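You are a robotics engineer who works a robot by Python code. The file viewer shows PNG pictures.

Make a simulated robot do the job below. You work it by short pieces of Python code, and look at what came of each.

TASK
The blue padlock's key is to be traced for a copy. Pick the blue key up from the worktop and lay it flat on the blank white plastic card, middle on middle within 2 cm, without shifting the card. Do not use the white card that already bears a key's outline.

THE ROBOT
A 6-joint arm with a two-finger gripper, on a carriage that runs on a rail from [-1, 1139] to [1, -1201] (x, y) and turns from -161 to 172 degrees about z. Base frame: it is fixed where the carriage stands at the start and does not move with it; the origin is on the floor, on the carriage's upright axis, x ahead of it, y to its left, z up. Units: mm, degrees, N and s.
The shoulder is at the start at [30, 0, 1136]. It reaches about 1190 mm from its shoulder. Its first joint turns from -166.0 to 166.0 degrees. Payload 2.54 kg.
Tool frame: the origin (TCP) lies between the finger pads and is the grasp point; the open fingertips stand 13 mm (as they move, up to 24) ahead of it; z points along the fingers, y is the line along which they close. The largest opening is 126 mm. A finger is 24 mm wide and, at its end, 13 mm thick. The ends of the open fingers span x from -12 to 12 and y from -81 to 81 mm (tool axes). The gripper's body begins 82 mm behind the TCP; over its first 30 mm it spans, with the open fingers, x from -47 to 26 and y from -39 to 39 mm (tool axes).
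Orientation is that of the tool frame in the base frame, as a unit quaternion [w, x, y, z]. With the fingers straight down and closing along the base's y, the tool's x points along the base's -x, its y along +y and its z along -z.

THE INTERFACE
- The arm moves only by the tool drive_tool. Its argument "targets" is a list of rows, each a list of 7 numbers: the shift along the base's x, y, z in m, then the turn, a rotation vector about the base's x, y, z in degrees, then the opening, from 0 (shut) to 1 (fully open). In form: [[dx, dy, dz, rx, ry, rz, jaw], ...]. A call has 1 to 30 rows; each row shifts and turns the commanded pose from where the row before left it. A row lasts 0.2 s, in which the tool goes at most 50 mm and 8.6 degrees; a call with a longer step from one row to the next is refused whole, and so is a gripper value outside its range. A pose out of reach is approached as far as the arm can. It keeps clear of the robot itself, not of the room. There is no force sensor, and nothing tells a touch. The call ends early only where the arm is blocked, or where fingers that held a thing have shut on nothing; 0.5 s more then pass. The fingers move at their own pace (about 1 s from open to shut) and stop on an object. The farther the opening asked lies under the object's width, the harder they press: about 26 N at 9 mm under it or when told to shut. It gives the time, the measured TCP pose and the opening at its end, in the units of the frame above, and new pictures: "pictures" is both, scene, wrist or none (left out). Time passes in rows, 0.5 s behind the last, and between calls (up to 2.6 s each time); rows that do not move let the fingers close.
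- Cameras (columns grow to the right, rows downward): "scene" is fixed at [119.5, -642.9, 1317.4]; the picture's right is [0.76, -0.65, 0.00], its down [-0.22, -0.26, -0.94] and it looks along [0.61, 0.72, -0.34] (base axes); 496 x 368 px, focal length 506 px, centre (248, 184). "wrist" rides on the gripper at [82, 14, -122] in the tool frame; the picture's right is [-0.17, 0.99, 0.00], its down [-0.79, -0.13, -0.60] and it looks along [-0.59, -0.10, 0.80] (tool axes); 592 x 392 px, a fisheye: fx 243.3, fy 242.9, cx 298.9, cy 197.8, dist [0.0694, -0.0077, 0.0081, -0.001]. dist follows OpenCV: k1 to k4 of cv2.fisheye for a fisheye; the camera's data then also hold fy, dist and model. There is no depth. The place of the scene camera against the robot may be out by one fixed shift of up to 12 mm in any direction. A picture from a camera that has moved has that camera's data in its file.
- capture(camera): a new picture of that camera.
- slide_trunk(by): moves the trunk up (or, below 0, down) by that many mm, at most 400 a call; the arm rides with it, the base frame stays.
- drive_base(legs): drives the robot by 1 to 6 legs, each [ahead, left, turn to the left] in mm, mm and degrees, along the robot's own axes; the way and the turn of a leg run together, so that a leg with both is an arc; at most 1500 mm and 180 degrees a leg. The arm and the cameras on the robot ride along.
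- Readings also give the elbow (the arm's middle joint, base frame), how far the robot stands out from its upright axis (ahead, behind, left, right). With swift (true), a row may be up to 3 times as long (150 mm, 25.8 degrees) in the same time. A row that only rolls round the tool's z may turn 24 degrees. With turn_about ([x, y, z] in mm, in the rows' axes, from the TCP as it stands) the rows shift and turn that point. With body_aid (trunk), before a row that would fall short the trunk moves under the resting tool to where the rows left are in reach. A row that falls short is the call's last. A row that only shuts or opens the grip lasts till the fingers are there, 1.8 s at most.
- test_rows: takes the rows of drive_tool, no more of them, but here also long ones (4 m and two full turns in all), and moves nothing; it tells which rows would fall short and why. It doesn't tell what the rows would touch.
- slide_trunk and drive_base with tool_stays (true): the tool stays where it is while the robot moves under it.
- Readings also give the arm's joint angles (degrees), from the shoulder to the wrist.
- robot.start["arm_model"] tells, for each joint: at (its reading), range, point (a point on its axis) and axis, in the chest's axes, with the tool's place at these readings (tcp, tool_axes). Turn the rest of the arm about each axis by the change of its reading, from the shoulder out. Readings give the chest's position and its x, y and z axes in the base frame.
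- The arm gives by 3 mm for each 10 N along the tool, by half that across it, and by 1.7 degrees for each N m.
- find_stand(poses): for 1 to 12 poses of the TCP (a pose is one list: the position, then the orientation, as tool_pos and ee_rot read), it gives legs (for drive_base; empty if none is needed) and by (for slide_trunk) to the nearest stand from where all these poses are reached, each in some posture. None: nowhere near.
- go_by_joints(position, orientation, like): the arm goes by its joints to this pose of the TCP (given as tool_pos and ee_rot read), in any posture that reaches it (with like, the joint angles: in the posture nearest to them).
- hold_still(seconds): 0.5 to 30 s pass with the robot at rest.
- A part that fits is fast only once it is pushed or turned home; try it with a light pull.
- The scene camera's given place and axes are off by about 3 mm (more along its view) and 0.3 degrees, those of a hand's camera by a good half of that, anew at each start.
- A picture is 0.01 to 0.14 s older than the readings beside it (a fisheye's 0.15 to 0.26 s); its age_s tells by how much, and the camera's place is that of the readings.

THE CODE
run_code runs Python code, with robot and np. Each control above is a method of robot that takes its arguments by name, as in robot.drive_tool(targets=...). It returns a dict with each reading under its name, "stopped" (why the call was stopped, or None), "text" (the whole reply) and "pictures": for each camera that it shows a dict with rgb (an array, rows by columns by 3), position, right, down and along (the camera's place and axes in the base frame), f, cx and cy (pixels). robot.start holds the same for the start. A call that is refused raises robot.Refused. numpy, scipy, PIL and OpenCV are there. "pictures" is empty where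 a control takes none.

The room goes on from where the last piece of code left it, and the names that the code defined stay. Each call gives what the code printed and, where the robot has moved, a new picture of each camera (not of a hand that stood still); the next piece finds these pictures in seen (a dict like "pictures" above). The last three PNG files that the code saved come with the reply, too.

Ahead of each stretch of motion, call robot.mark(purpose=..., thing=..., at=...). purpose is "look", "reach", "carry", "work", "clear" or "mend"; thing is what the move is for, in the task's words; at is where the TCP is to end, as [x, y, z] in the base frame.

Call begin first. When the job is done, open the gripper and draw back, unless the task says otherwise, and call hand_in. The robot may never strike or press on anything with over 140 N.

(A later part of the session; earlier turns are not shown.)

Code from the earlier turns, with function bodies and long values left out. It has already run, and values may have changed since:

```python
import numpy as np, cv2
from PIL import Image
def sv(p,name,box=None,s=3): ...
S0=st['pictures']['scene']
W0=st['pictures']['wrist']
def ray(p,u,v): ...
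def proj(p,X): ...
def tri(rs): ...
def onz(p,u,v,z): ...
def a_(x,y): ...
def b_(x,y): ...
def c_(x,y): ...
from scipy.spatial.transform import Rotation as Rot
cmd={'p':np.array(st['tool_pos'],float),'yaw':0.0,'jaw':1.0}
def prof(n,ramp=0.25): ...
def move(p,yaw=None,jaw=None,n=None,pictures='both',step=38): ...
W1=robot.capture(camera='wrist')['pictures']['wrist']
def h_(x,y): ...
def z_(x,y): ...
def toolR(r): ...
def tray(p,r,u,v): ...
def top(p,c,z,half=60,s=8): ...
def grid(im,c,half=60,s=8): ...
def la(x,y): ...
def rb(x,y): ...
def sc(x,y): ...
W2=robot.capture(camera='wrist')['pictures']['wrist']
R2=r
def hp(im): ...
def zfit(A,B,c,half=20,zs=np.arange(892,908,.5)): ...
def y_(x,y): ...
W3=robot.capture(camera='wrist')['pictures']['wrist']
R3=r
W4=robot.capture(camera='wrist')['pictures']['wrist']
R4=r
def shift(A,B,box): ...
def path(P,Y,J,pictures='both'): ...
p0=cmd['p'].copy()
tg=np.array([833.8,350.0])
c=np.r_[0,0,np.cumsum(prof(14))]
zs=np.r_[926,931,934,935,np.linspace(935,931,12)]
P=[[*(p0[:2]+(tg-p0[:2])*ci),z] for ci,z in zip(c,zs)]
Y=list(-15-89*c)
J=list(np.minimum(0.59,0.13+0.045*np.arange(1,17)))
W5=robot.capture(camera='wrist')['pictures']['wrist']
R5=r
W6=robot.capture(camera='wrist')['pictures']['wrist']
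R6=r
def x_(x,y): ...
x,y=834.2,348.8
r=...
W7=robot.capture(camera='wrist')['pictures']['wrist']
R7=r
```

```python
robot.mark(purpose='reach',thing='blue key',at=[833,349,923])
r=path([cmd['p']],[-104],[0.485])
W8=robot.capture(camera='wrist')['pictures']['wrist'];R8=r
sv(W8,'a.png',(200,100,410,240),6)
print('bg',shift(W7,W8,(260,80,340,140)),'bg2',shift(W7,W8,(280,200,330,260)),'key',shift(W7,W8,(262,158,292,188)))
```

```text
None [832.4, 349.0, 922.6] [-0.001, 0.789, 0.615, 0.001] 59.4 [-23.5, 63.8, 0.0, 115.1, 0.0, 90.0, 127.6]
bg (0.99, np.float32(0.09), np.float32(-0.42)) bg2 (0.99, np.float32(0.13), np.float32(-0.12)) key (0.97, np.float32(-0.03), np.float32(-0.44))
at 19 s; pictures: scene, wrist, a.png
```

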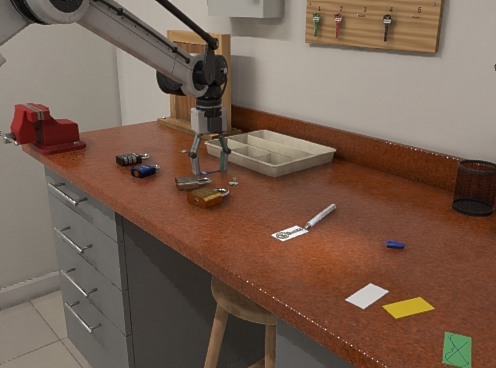

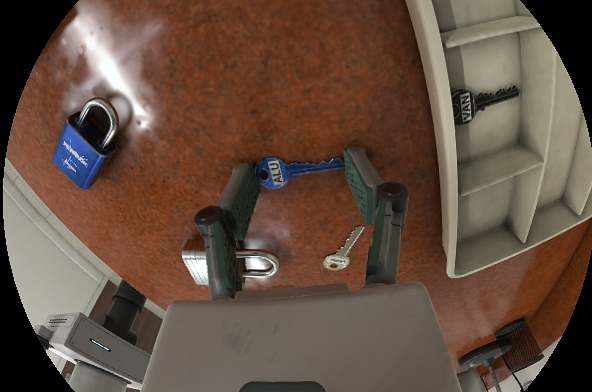

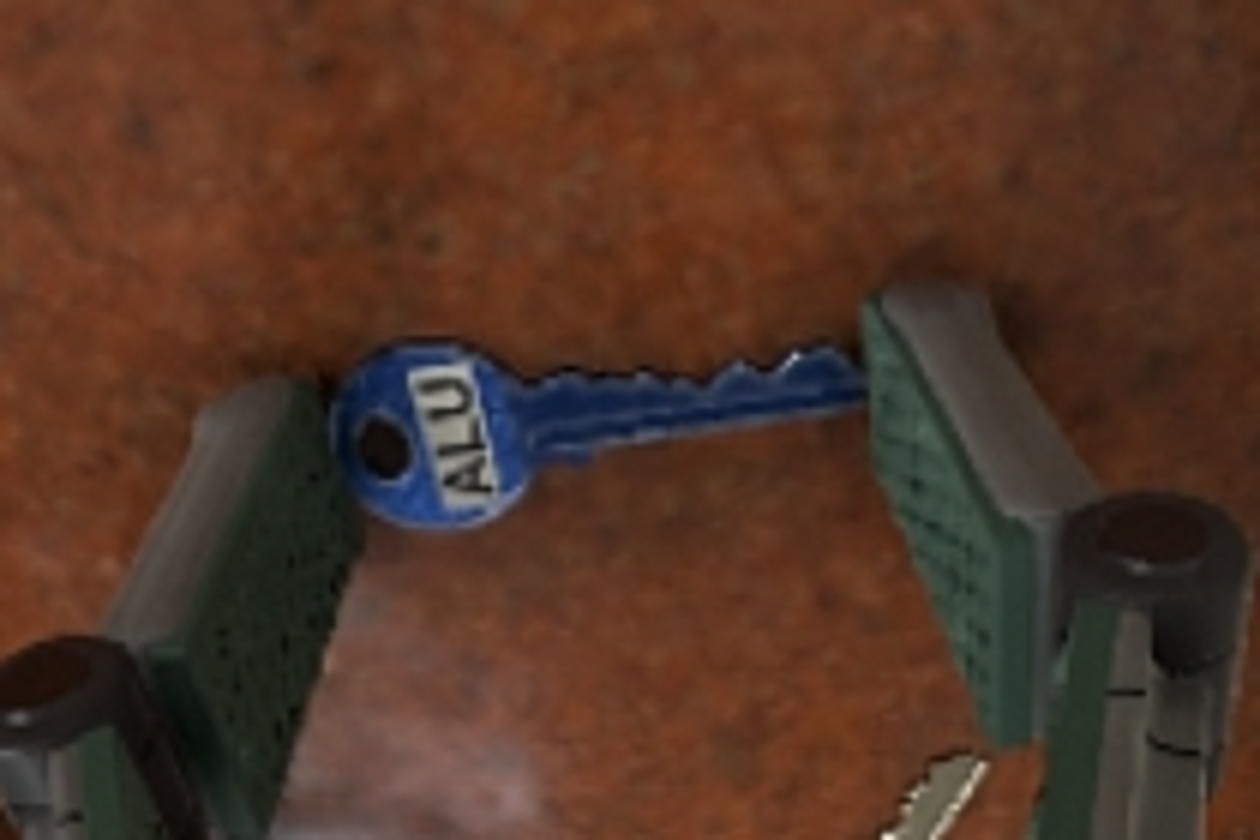

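```python
robot.mark(purpose='carry',thing='blue key',at=[833,349,940])
r=move([834.2,348.8,940],n=5)
W9=robot.capture(camera='wrist')['pictures']['wrist'];R9=r
sv(W9,'a.png',(200,100,410,240),6)
```

```text
None [833.5, 349.8, 938.3] [0.0, 0.789, 0.615, 0.001] 59.3 [-23.5, 62.8, 0.0, 113.7, 0.0, 90.0, 127.6]
at 20 s; pictures: scene, wrist, a.png
```

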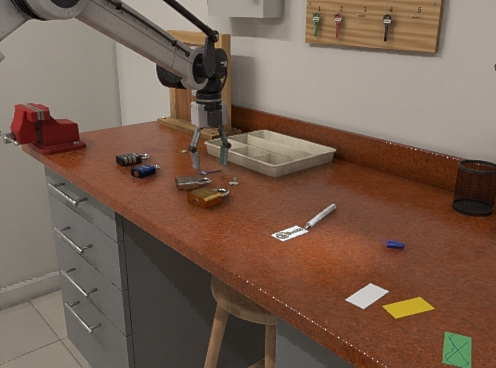

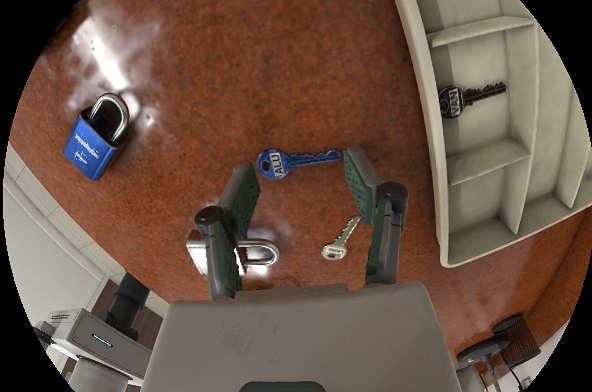

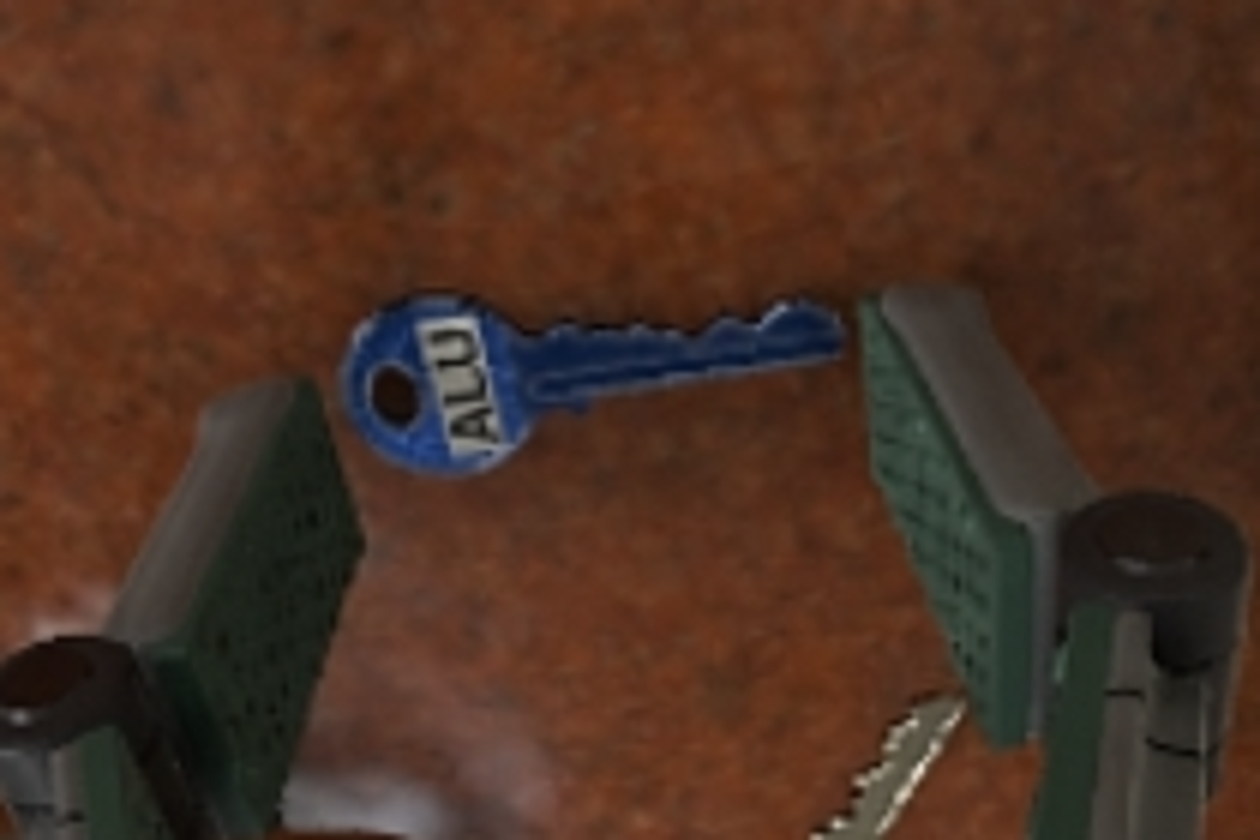

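```python
from scipy.optimize import least_squares
from scipy.ndimage import map_coordinates
np.set_printoptions(precision=2,suppress=True)
def projN(p,X,dp=np.zeros(6)):
    Rm=Rot.from_rotvec(np.radians(dp[3:])).as_matrix()
    d=X-(p['position']+dp[:3]);a=d@(Rm@p['right']);b=d@(Rm@p['down']);cc=d@(Rm@p['along'])
    r=np.hypot(a,b);t=np.arctan2(r,cc);k=p['dist'];td=t*(1+k[0]*t**2+k[1]*t**4+k[2]*t**6+k[3]*t**8)
    return p['cx']+p['f']*td*a/r,p['cy']+p['fy']*td*b/r
def tex(p,s):
    g=np.log(p['rgb'][...,0].astype('f4')+10);return cv2.GaussianBlur(g,(0,0),s)-cv2.GaussianBlur(g,(0,0),5)
def tmask(p):
    c=cv2.GaussianBlur(p['rgb'],(0,0),1).astype('f4');m=(c[...,0]>1.5*c[...,1])&(c[...,0]>1.8*c[...,2])&(c[...,0]>55)
    return cv2.erode(m.astype('u1'),np.ones((17,17),'u1'),borderValue=0)
def align(A,B):
    X,Y=np.meshgrid(np.arange(720,920,1.),np.arange(200,500,1.));P=np.c_[X.ravel(),Y.ravel(),np.full(X.size,900.)]
    ua,va=projN(A,P);ub,vb=projN(B,P)
    ok=(map_coordinates(tmask(A),[va,ua],order=0)>0)&(map_coordinates(tmask(B),[vb,ub],order=0)>0)
    P=P[ok];x=np.zeros(6)
    for s in (2.5,1.0):
        ta=map_coordinates(tex(A,s),[va[ok],ua[ok]],order=1).astype('f8');tb=tex(B,s).astype('f8')
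        def f(x):
            u,v=projN(B,P,x);return map_coordinates(tb,[v,u],order=1)-ta
        x=least_squares(f,x,loss='soft_l1',f_scale=.02).x
    return x,len(P),np.corrcoef(ta,f(x)+ta)[0,1]
camoff=np.array([82.3,13.8,-122.3])
Rc=np.array([W0['right'],W0['down'],W0['along']]).T  # camera axes in base at the start
Rct=np.diag([-1,1,-1.])@Rc
def fix(B,x):
    Rm=Rot.from_rotvec(np.radians(x[3:])).as_matrix();C=dict(B);C['position']=B['position']+x[:3]
    for k in('right','down','along'):C[k]=Rm@B[k]
    Rt=np.array([C['right'],C['down'],C['along']]).T@Rct.T;C['Rt']=Rt;C['tcp']=C['position']-Rt@camoff
    return C
F={}
for n,B,rr in [(2,W2,R2),(3,W3,R3),(4,W4,R4),(5,W5,R5),(6,W6,R6),(7,W7,R7),(8,W8,R8),(9,W9,R9)]:
    x,m,cc=align(W5,B);F[n]=fix(B,x);print(n,rr['finger_gap'],rr['tool_pos'],F[n]['tcp'],np.degrees(F[n]['Rt'][:2,2]),m,round(cc,2))
print('finger shift 8->9',shift(W8,W9,(380,186,404,215)),shift(W8,W9,(198,208,222,235)))
S9=robot.capture(camera='scene')['pictures']['scene']
sv(S9,'a.png',(175,120,245,190),14)
im=Image.new('RGB',(1400,700))
im.paste(Image.fromarray(S0['rgb']).crop((250,180,285,215)).resize((700,700),Image.LANCZOS),(0,0));im.paste(Image.fromarray(S0['rgb']).crop((376,234,411,269)).resize((700,700),Image.LANCZOS),(700,0));im.save('b.png')
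acc=np.mean([robot.capture(camera='wrist')['pictures']['wrist']['rgb'] for _ in range(4)],0)
Image.fromarray((255*(acc/255)**.6).astype('u1')).crop((222,138,378,200)).resize((1560,620),Image.LANCZOS).save('c.png')
```

```text
2 35.2 [816.8, 353.7, 939.6] [815.72 352.35 940.21] [-0.1  -0.16] 11679 0.93
3 35.2 [815.9, 354.7, 923.5] [816.08 353.24 923.93] [-0.15 -0.13] 12068 0.92
4 15.3 [815.4, 354.2, 923.6] [815.52 352.63 924.03] [-0.03 -0.25] 12544 0.92
5 71.7 [832.6, 350.3, 930.3] [833.03 349.09 930.51] [-0.13 -0.25] 20651 1.0
6 54.3 [833.0, 348.1, 926.0] [832.39 347.55 925.15] [ 0.12 -0.08] 18944 0.98
7 64.5 [832.5, 349.7, 923.1] [832.66 347.85 923.13] [ 0.1  -0.12] 18953 0.98
8 59.4 [832.4, 349.0, 922.6] [832.53 347.78 923.63] [ 0.18 -0.16] 18828 0.98
9 59.3 [833.5, 349.8, 938.3] [833.23 348.2  936.99] [ 0.14 -0.16] 19744 0.98
finger shift 8->9 (0.98, np.float32(-0.36), np.float32(-0.15)) (0.99, np.float32(0.41), np.float32(-0.09))
at 20 s; pictures: a.png, b.png, c.png
```

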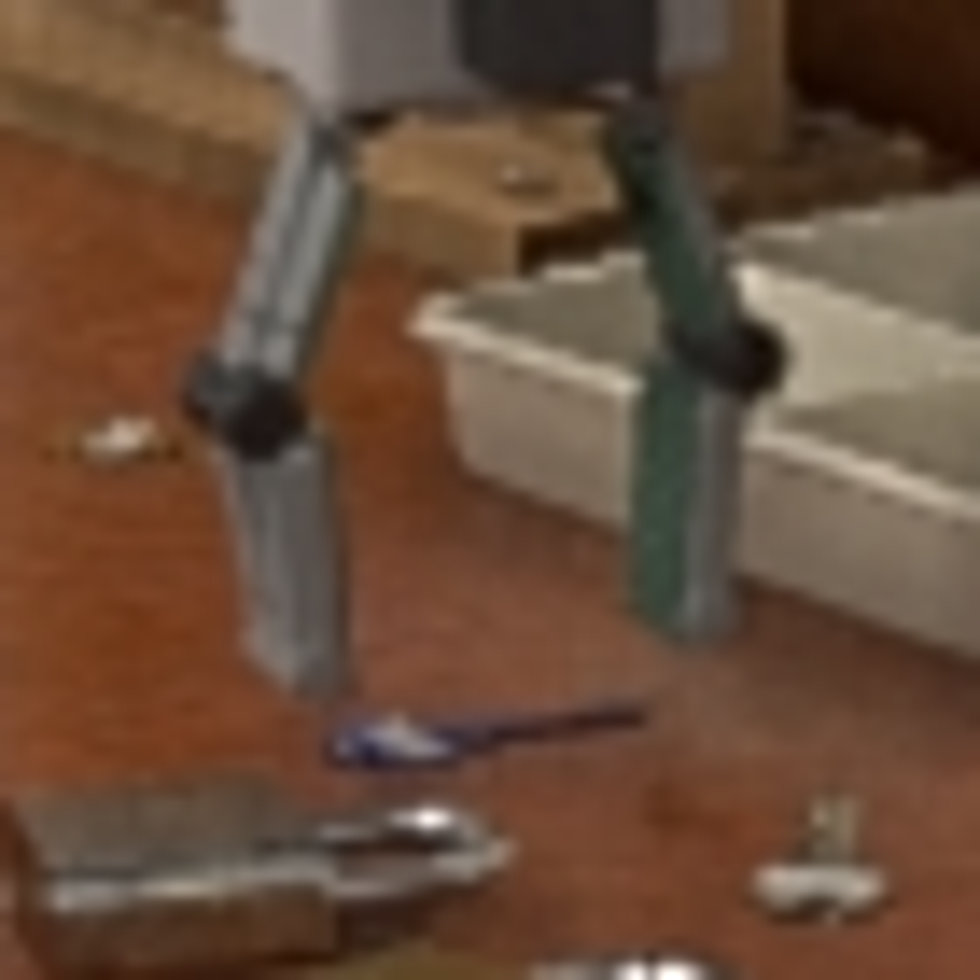

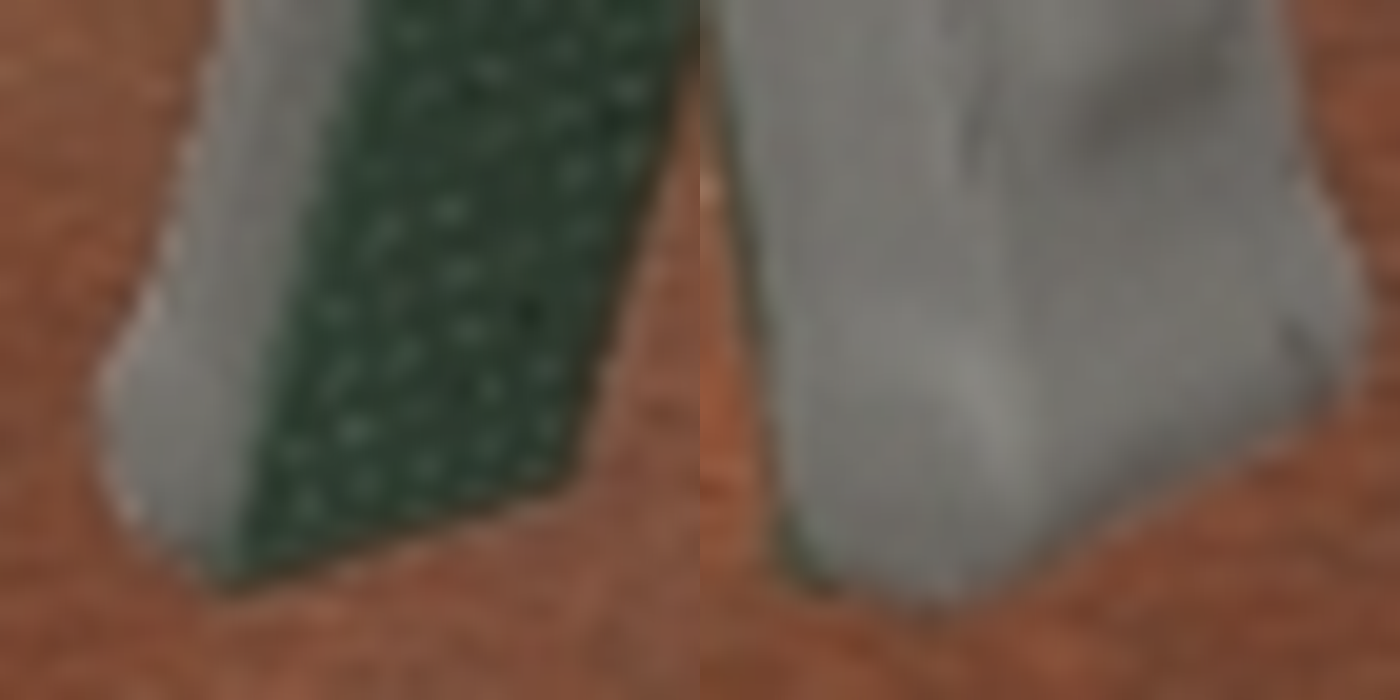

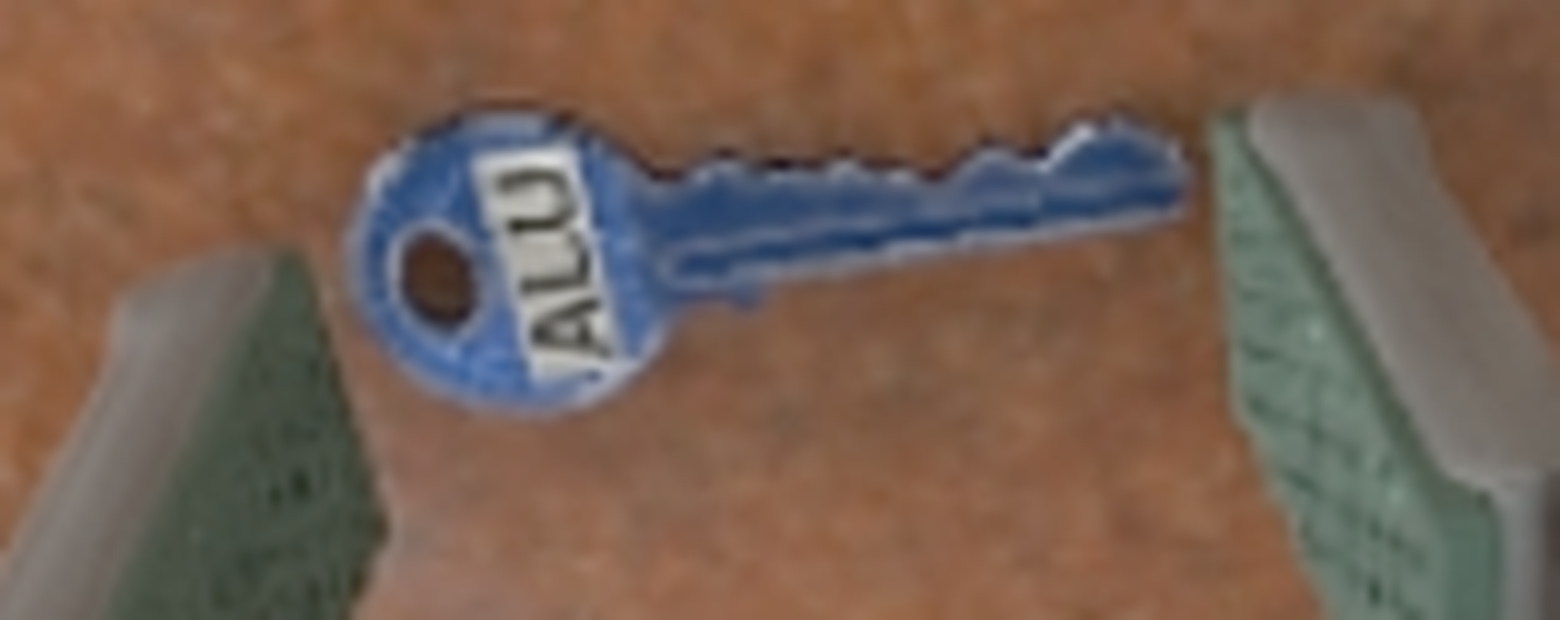

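```python
for c,h in [((816,353),8),((845,345),4),((858,342),4),((790,400),15)]:
    print(c,zfit(F[3],F[7],c,half=h,zs=np.arange(897,906,.1)),zfit(F[2],F[5],c,half=h,zs=np.arange(897,906,.1)))
Image.fromarray(grid(top(W1,(700,350),900,200,2.5),(700,350),200,2.5)).save('a.png')
Image.fromarray(grid(top(W9,(700,350),900,200,2.5),(700,350),200,2.5)).save('b.png')
Image.fromarray(grid(top(W0,(660,-240),900,120,4),(660,-240),120,4)).save('c.png')
```

```text
(816, 353) (np.float64(902.5000000000013), np.float64(0.83)) (np.float64(901.8000000000011), np.float64(0.86))
(845, 345) (np.float64(900.9000000000009), np.float64(0.39)) (np.float64(900.5000000000008), np.float64(0.66))
(858, 342) (np.float64(897.0), np.float64(0.19)) (np.float64(905.900000000002), np.float64(0.08))
(790, 400) (np.float64(900.0000000000007), np.float64(0.97)) (np.float64(900.0000000000007), np.float64(0.97))
at 20 s; pictures: a.png, b.png, c.png
```

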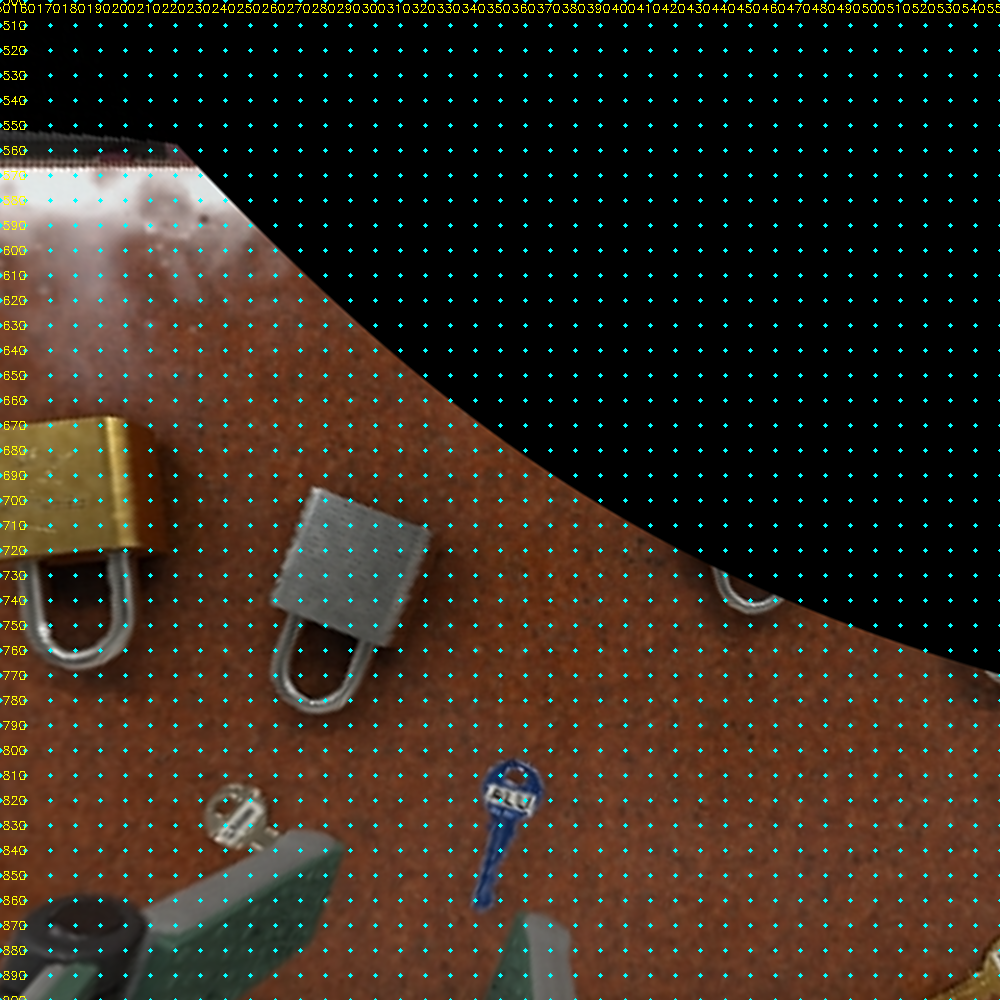

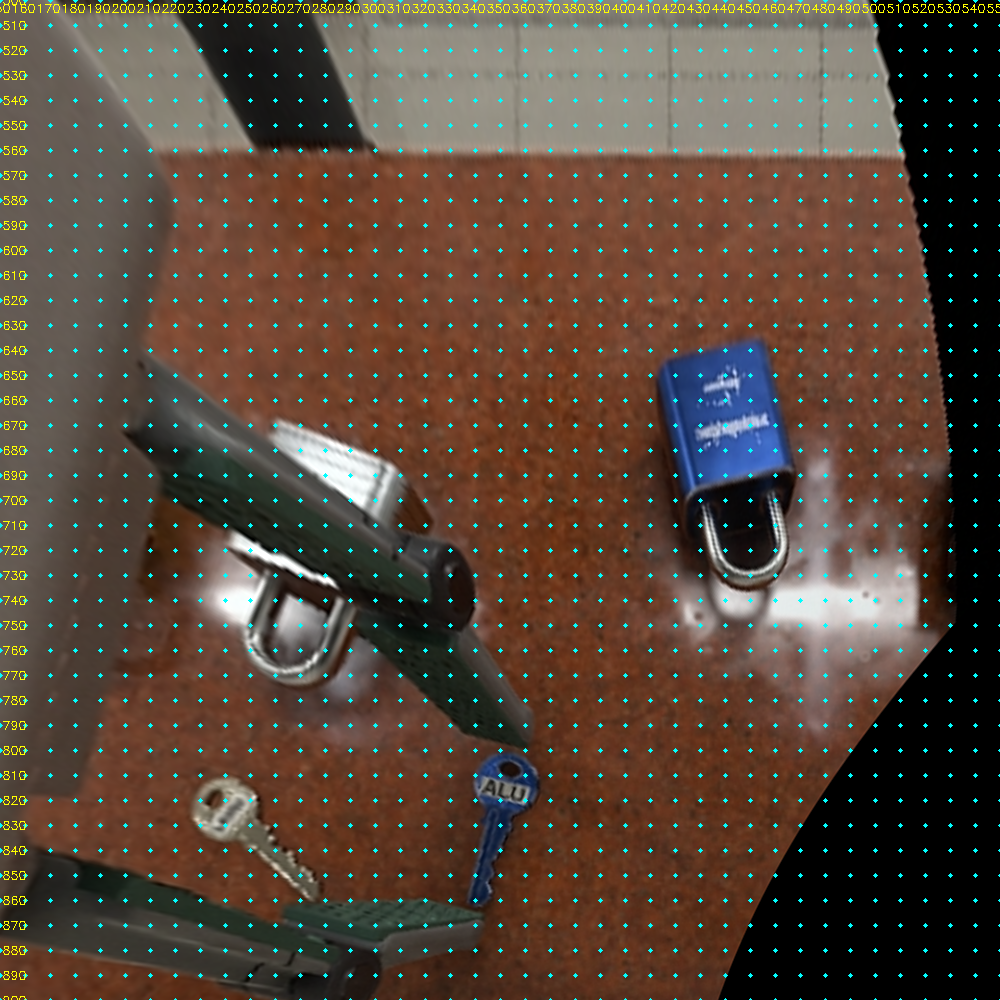

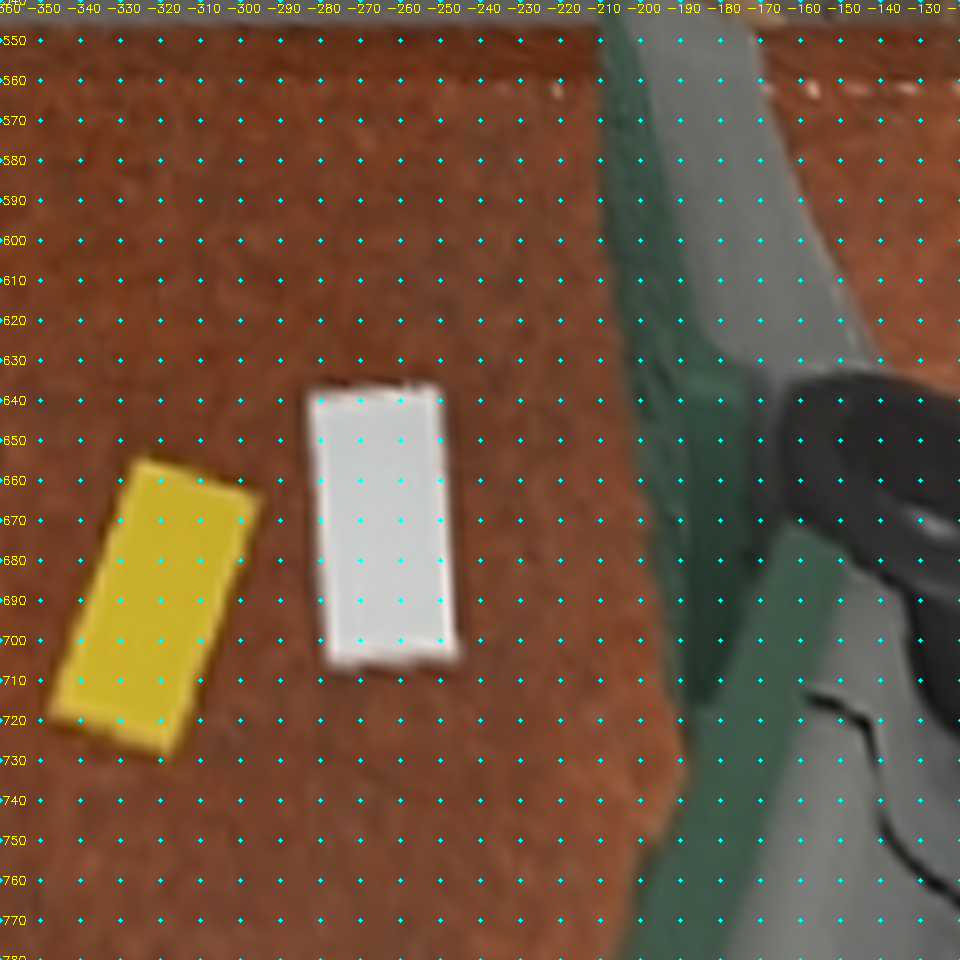

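```python
robot.mark(purpose='mend',thing='blue key',at=[576,368,924])
def lane(s):
    ss=np.linspace(0,s,200);h=np.radians(14*np.clip(1-ss/160,0,1))
    return np.array([834.0-np.trapezoid(np.cos(h),ss),348.8+np.trapezoid(np.sin(h),ss)]),-90-np.degrees(h[-1])
P=[[834,348.8,z] for z in (936,930,925,922.8,922.3)];Y=[-104]*5
for s in 70*np.cumsum(prof(7)):
    q,y=lane(s);P.append([*q,922.3]);Y.append(y)
r=path(P,Y,[0.459]*len(P))
W10=robot.capture(camera='wrist')['pictures']['wrist'];R10=r
sv(W10,'a.png',(200,100,410,240),6)
```

```text
None [765.8, 361.4, 924.3] [0.006, 0.755, 0.655, 0.005] 57.3 [-26.3, 56.1, 0.0, 123.2, -0.6, 89.3, 124.3]
at 23 s; pictures: scene, wrist, a.png
```

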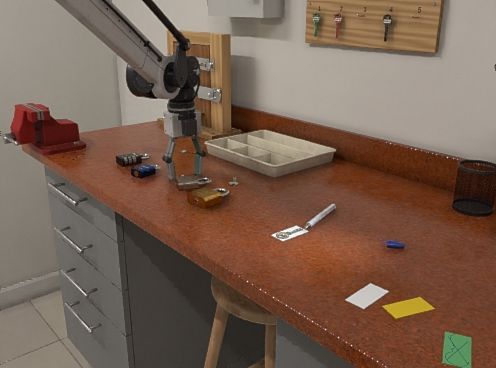

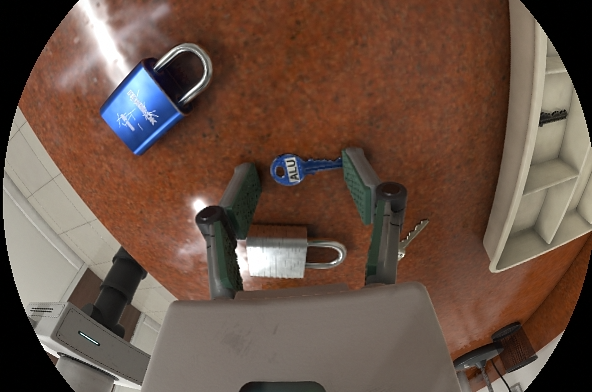

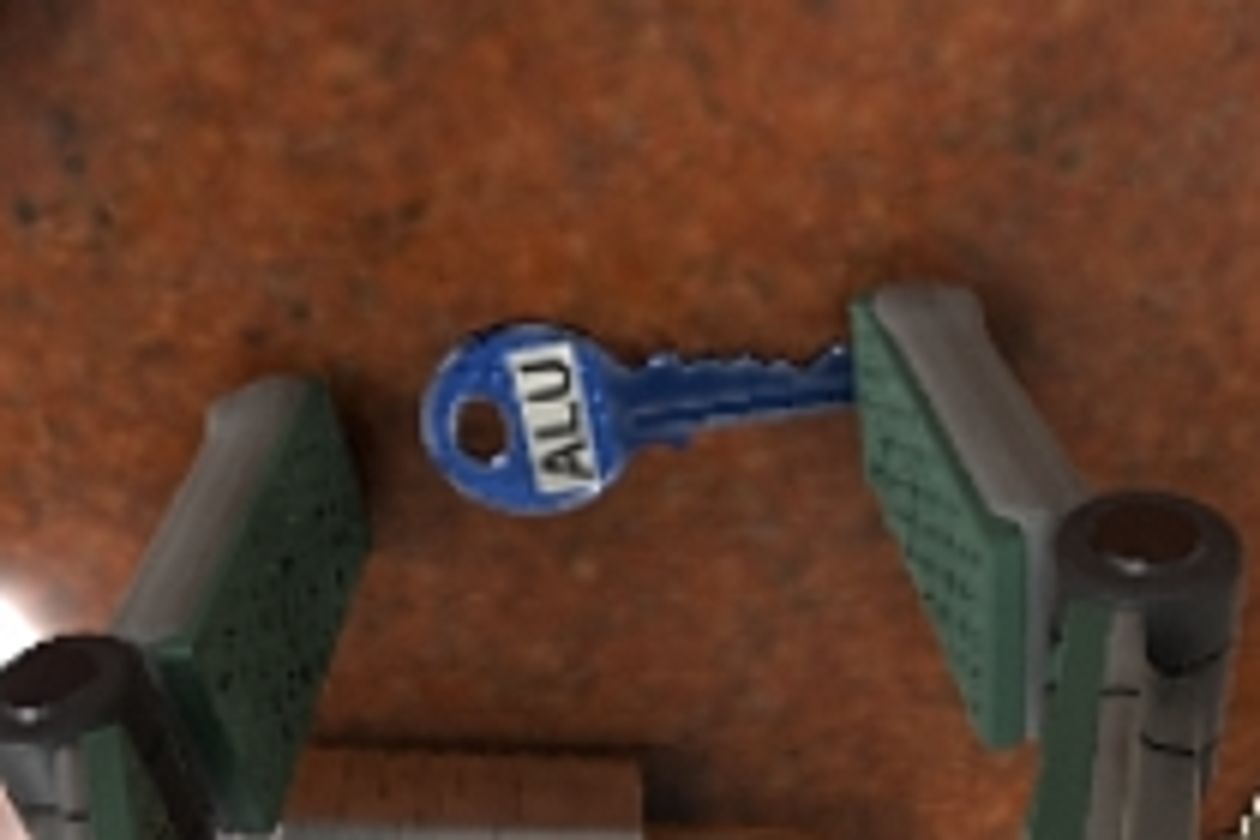

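```python
P=[];Y=[]
for s in 70+110*np.cumsum(prof(10)):
    q,y=lane(s);P.append([*q,922.5]);Y.append(y)
r=path(P,Y,[0.459]*len(P))
W11=robot.capture(camera='wrist')['pictures']['wrist'];R11=r
sv(W11,'a.png',(200,100,410,240),6)
Image.fromarray(grid(top(W11,(630,370),901,100,5),(630,370),100,5)).save('b.png')
```

```text
None [655.2, 368.5, 924.2] [0.006, 0.708, 0.706, 0.007] 57.3 [-30.6, 46.3, 0.0, 133.7, -0.4, 89.1, 120.8]
at 25 s; pictures: scene, wrist, a.png, b.png
```

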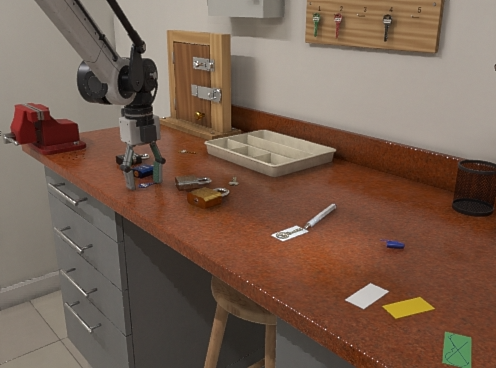

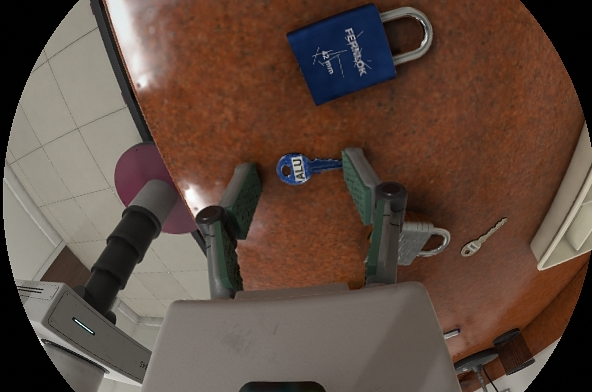

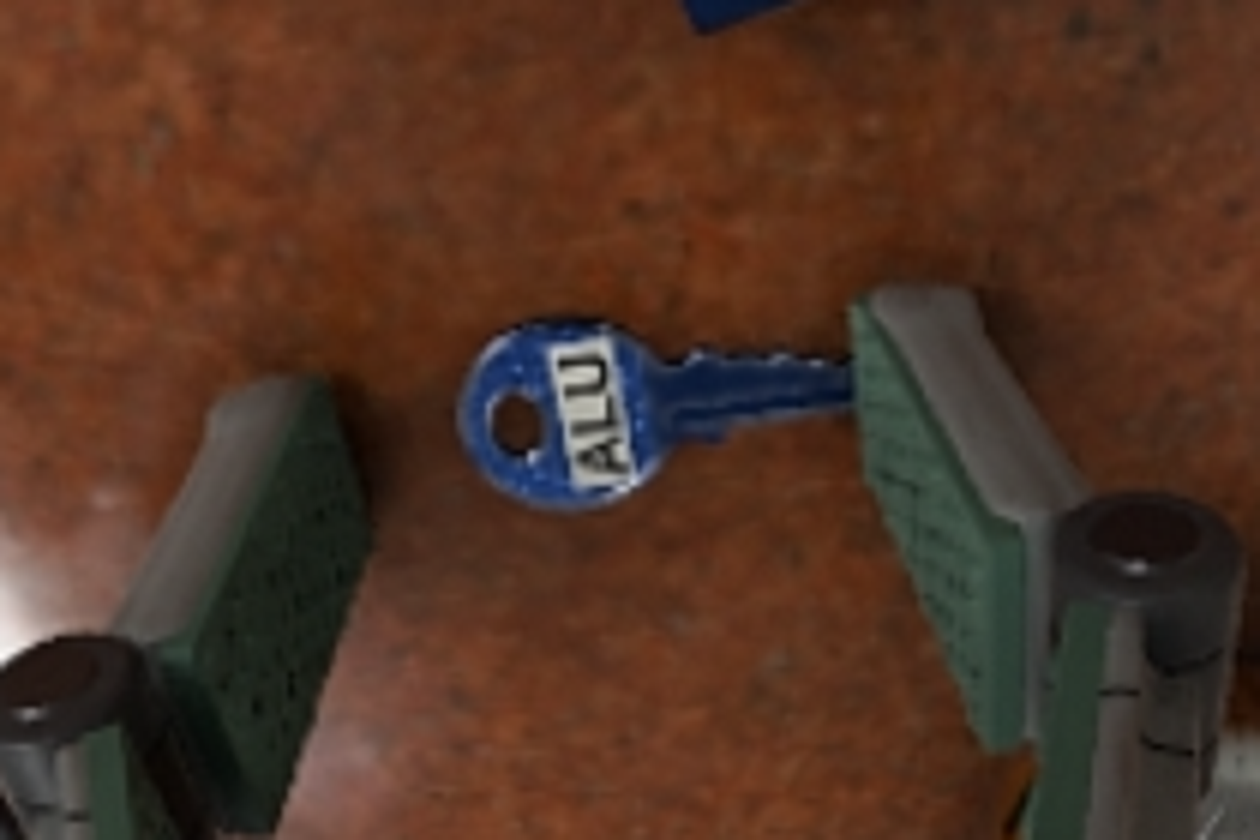

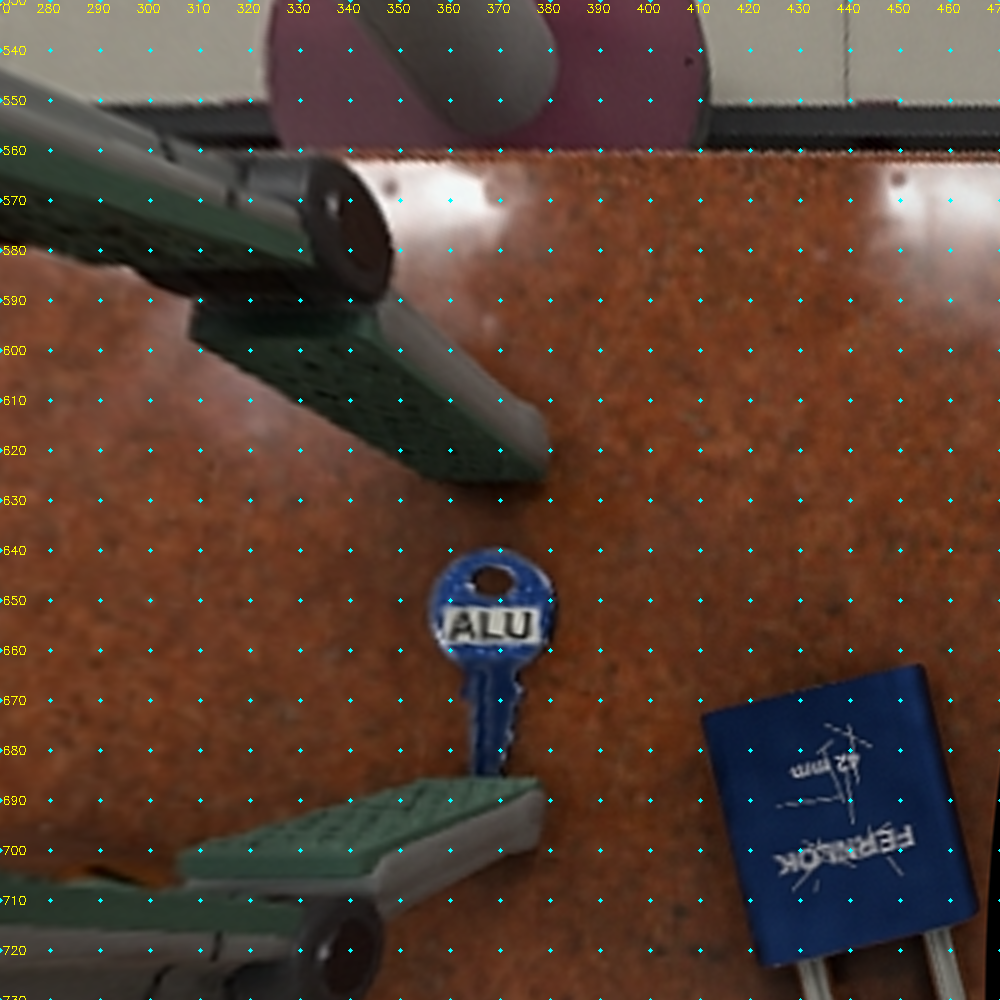

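```python
robot.mark(purpose='mend',thing='blue key',at=[558,368,924])
r=move(cmd['p']+[-97,0,0.2],n=11)
W12=robot.capture(camera='wrist')['pictures']['wrist'];R12=r
sv(W12,'a.png',(200,100,410,240),6)
Image.fromarray(grid(top(W12,(570,370),901),(570,370))).save('b.png')
```

```text
None [556.8, 367.9, 924.4] [0.003, 0.707, 0.707, 0.003] 56.8 [-35.1, 39.3, 0.0, 141.3, -0.3, 89.5, 125.1]
at 28 s; pictures: scene, wrist, a.png, b.png
```

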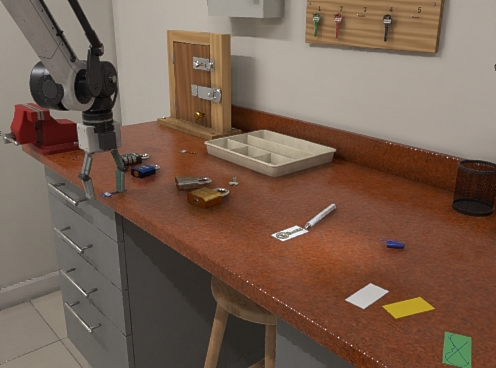

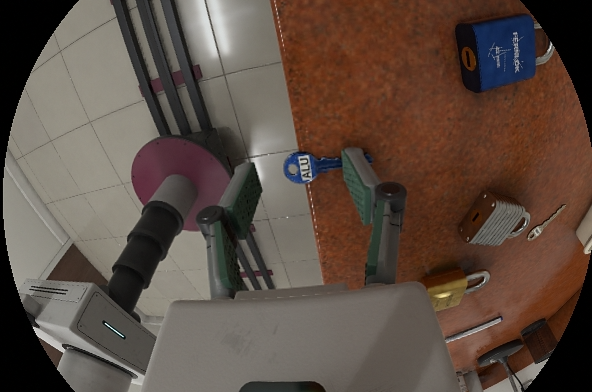

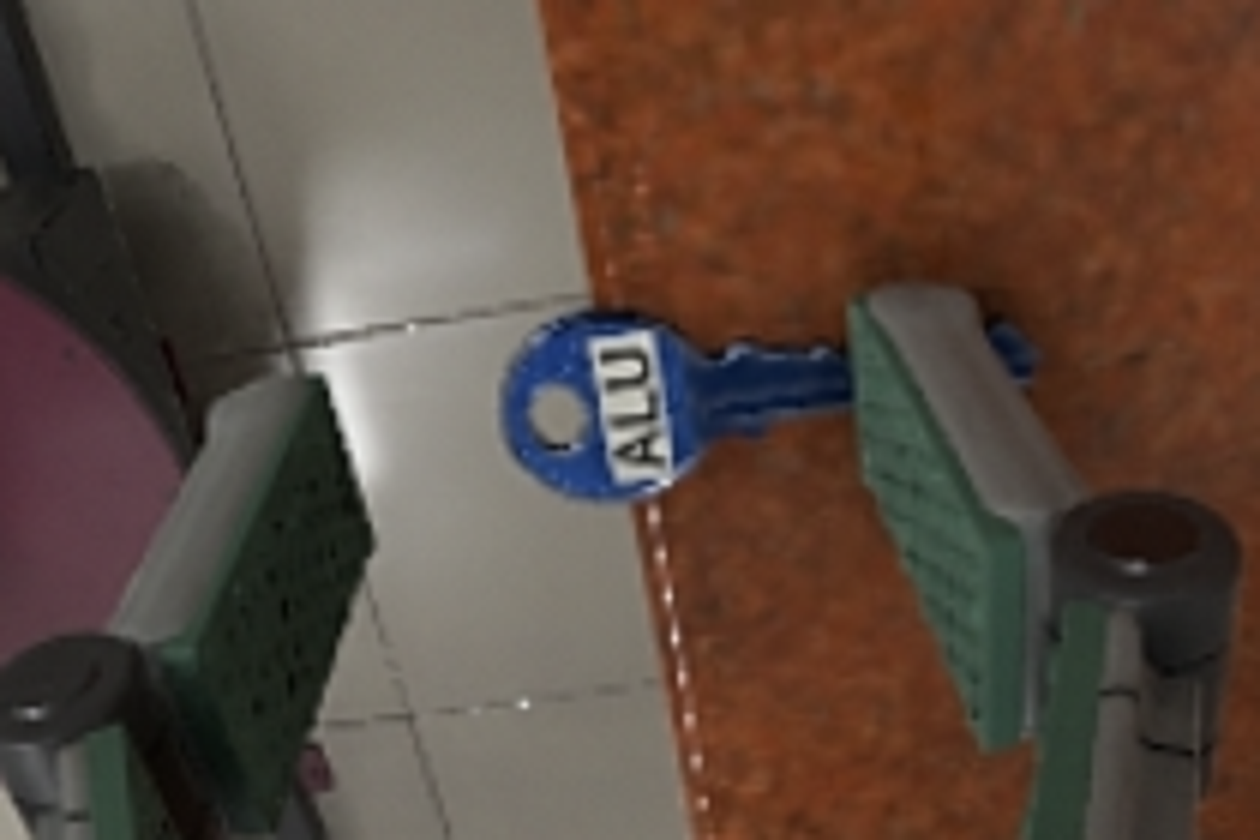

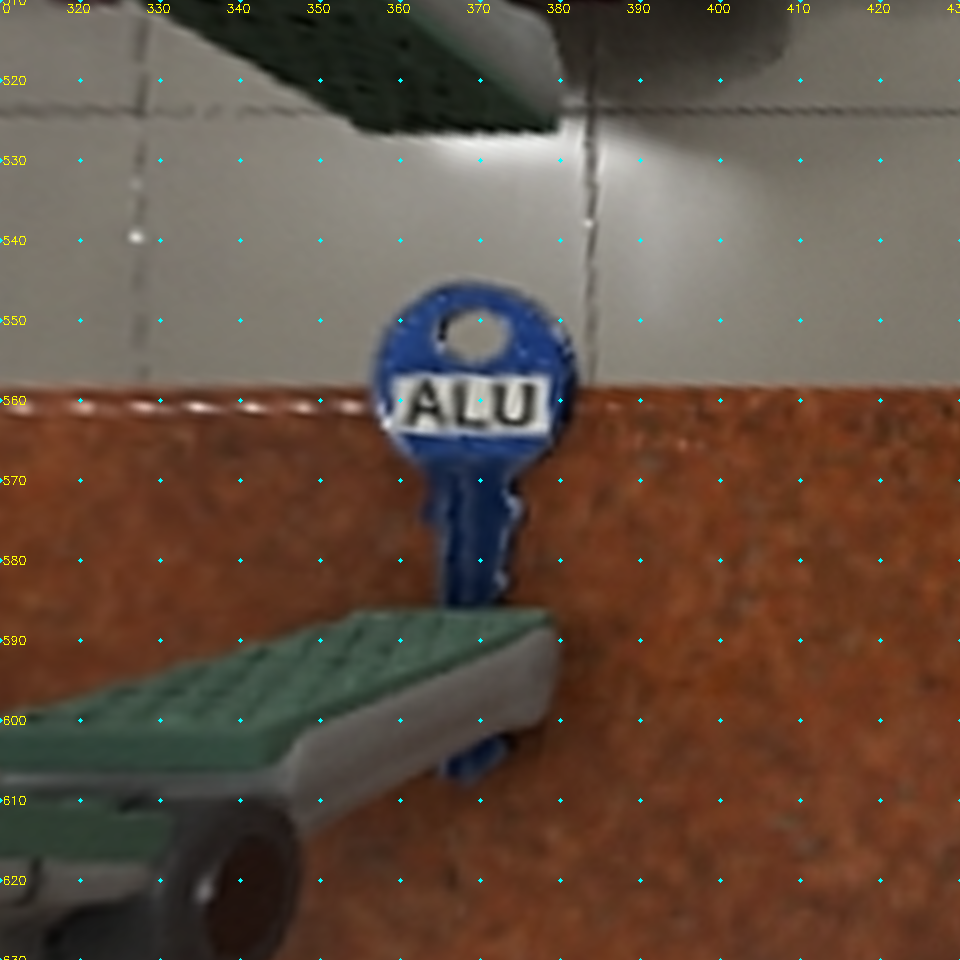

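```python
r=move(cmd['p']+[-3.5,0,0.3],n=3)
W13=robot.capture(camera='wrist')['pictures']['wrist'];R13=r
Image.fromarray(grid(top(W13,(570,370),901),(570,370))).save('b.png');print(cmd)
```

```text
None [554.1, 368.4, 924.9] [0.003, 0.707, 0.707, 0.003] 56.8 [-35.2, 39.1, 0.0, 141.5, -0.3, 89.5, 125.2]
{'p': array([555.09, 368.25, 923.  ]), 'yaw': np.float64(-90.0), 'jaw': 0.459}
at 29 s; pictures: scene, wrist, b.png
```

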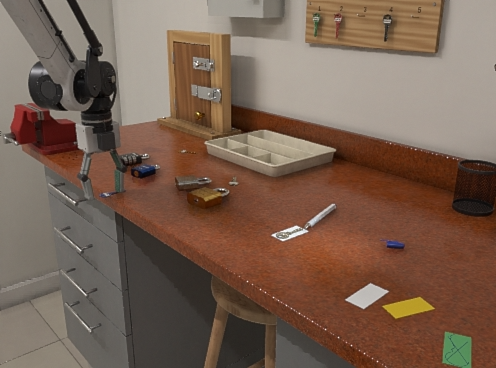

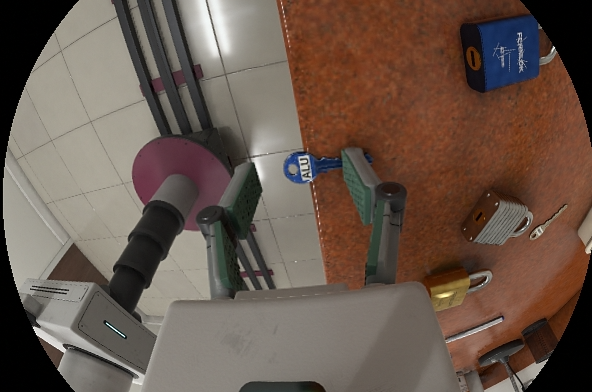

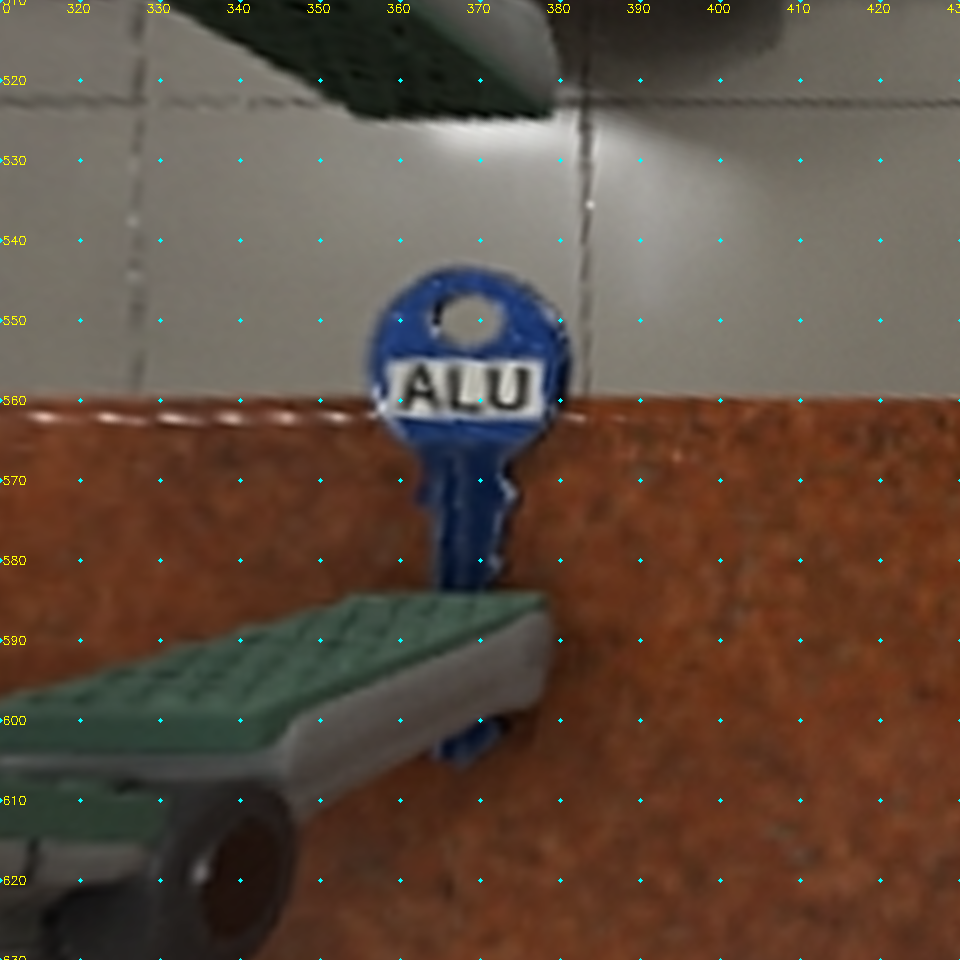

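```python
robot.mark(purpose='reach',thing='blue key',at=[547,368,918])
r=move(cmd['p']+[0.3,0,7.5],n=3)
W14=robot.capture(camera='wrist')['pictures']['wrist'];R14=r
Image.fromarray(grid(top(W14,(570,370),901),(570,370))).save('b.png');sv(r['pictures']['scene'],'a.png',(70,160,140,215),12)
```

```text
None [555.7, 368.4, 929.7] [0.001, 0.708, 0.706, 0.0] 56.6 [-35.1, 38.7, 0.0, 140.7, 0.0, 90.0, 125.1]
at 30 s; pictures: scene, wrist, b.png, a.png
```

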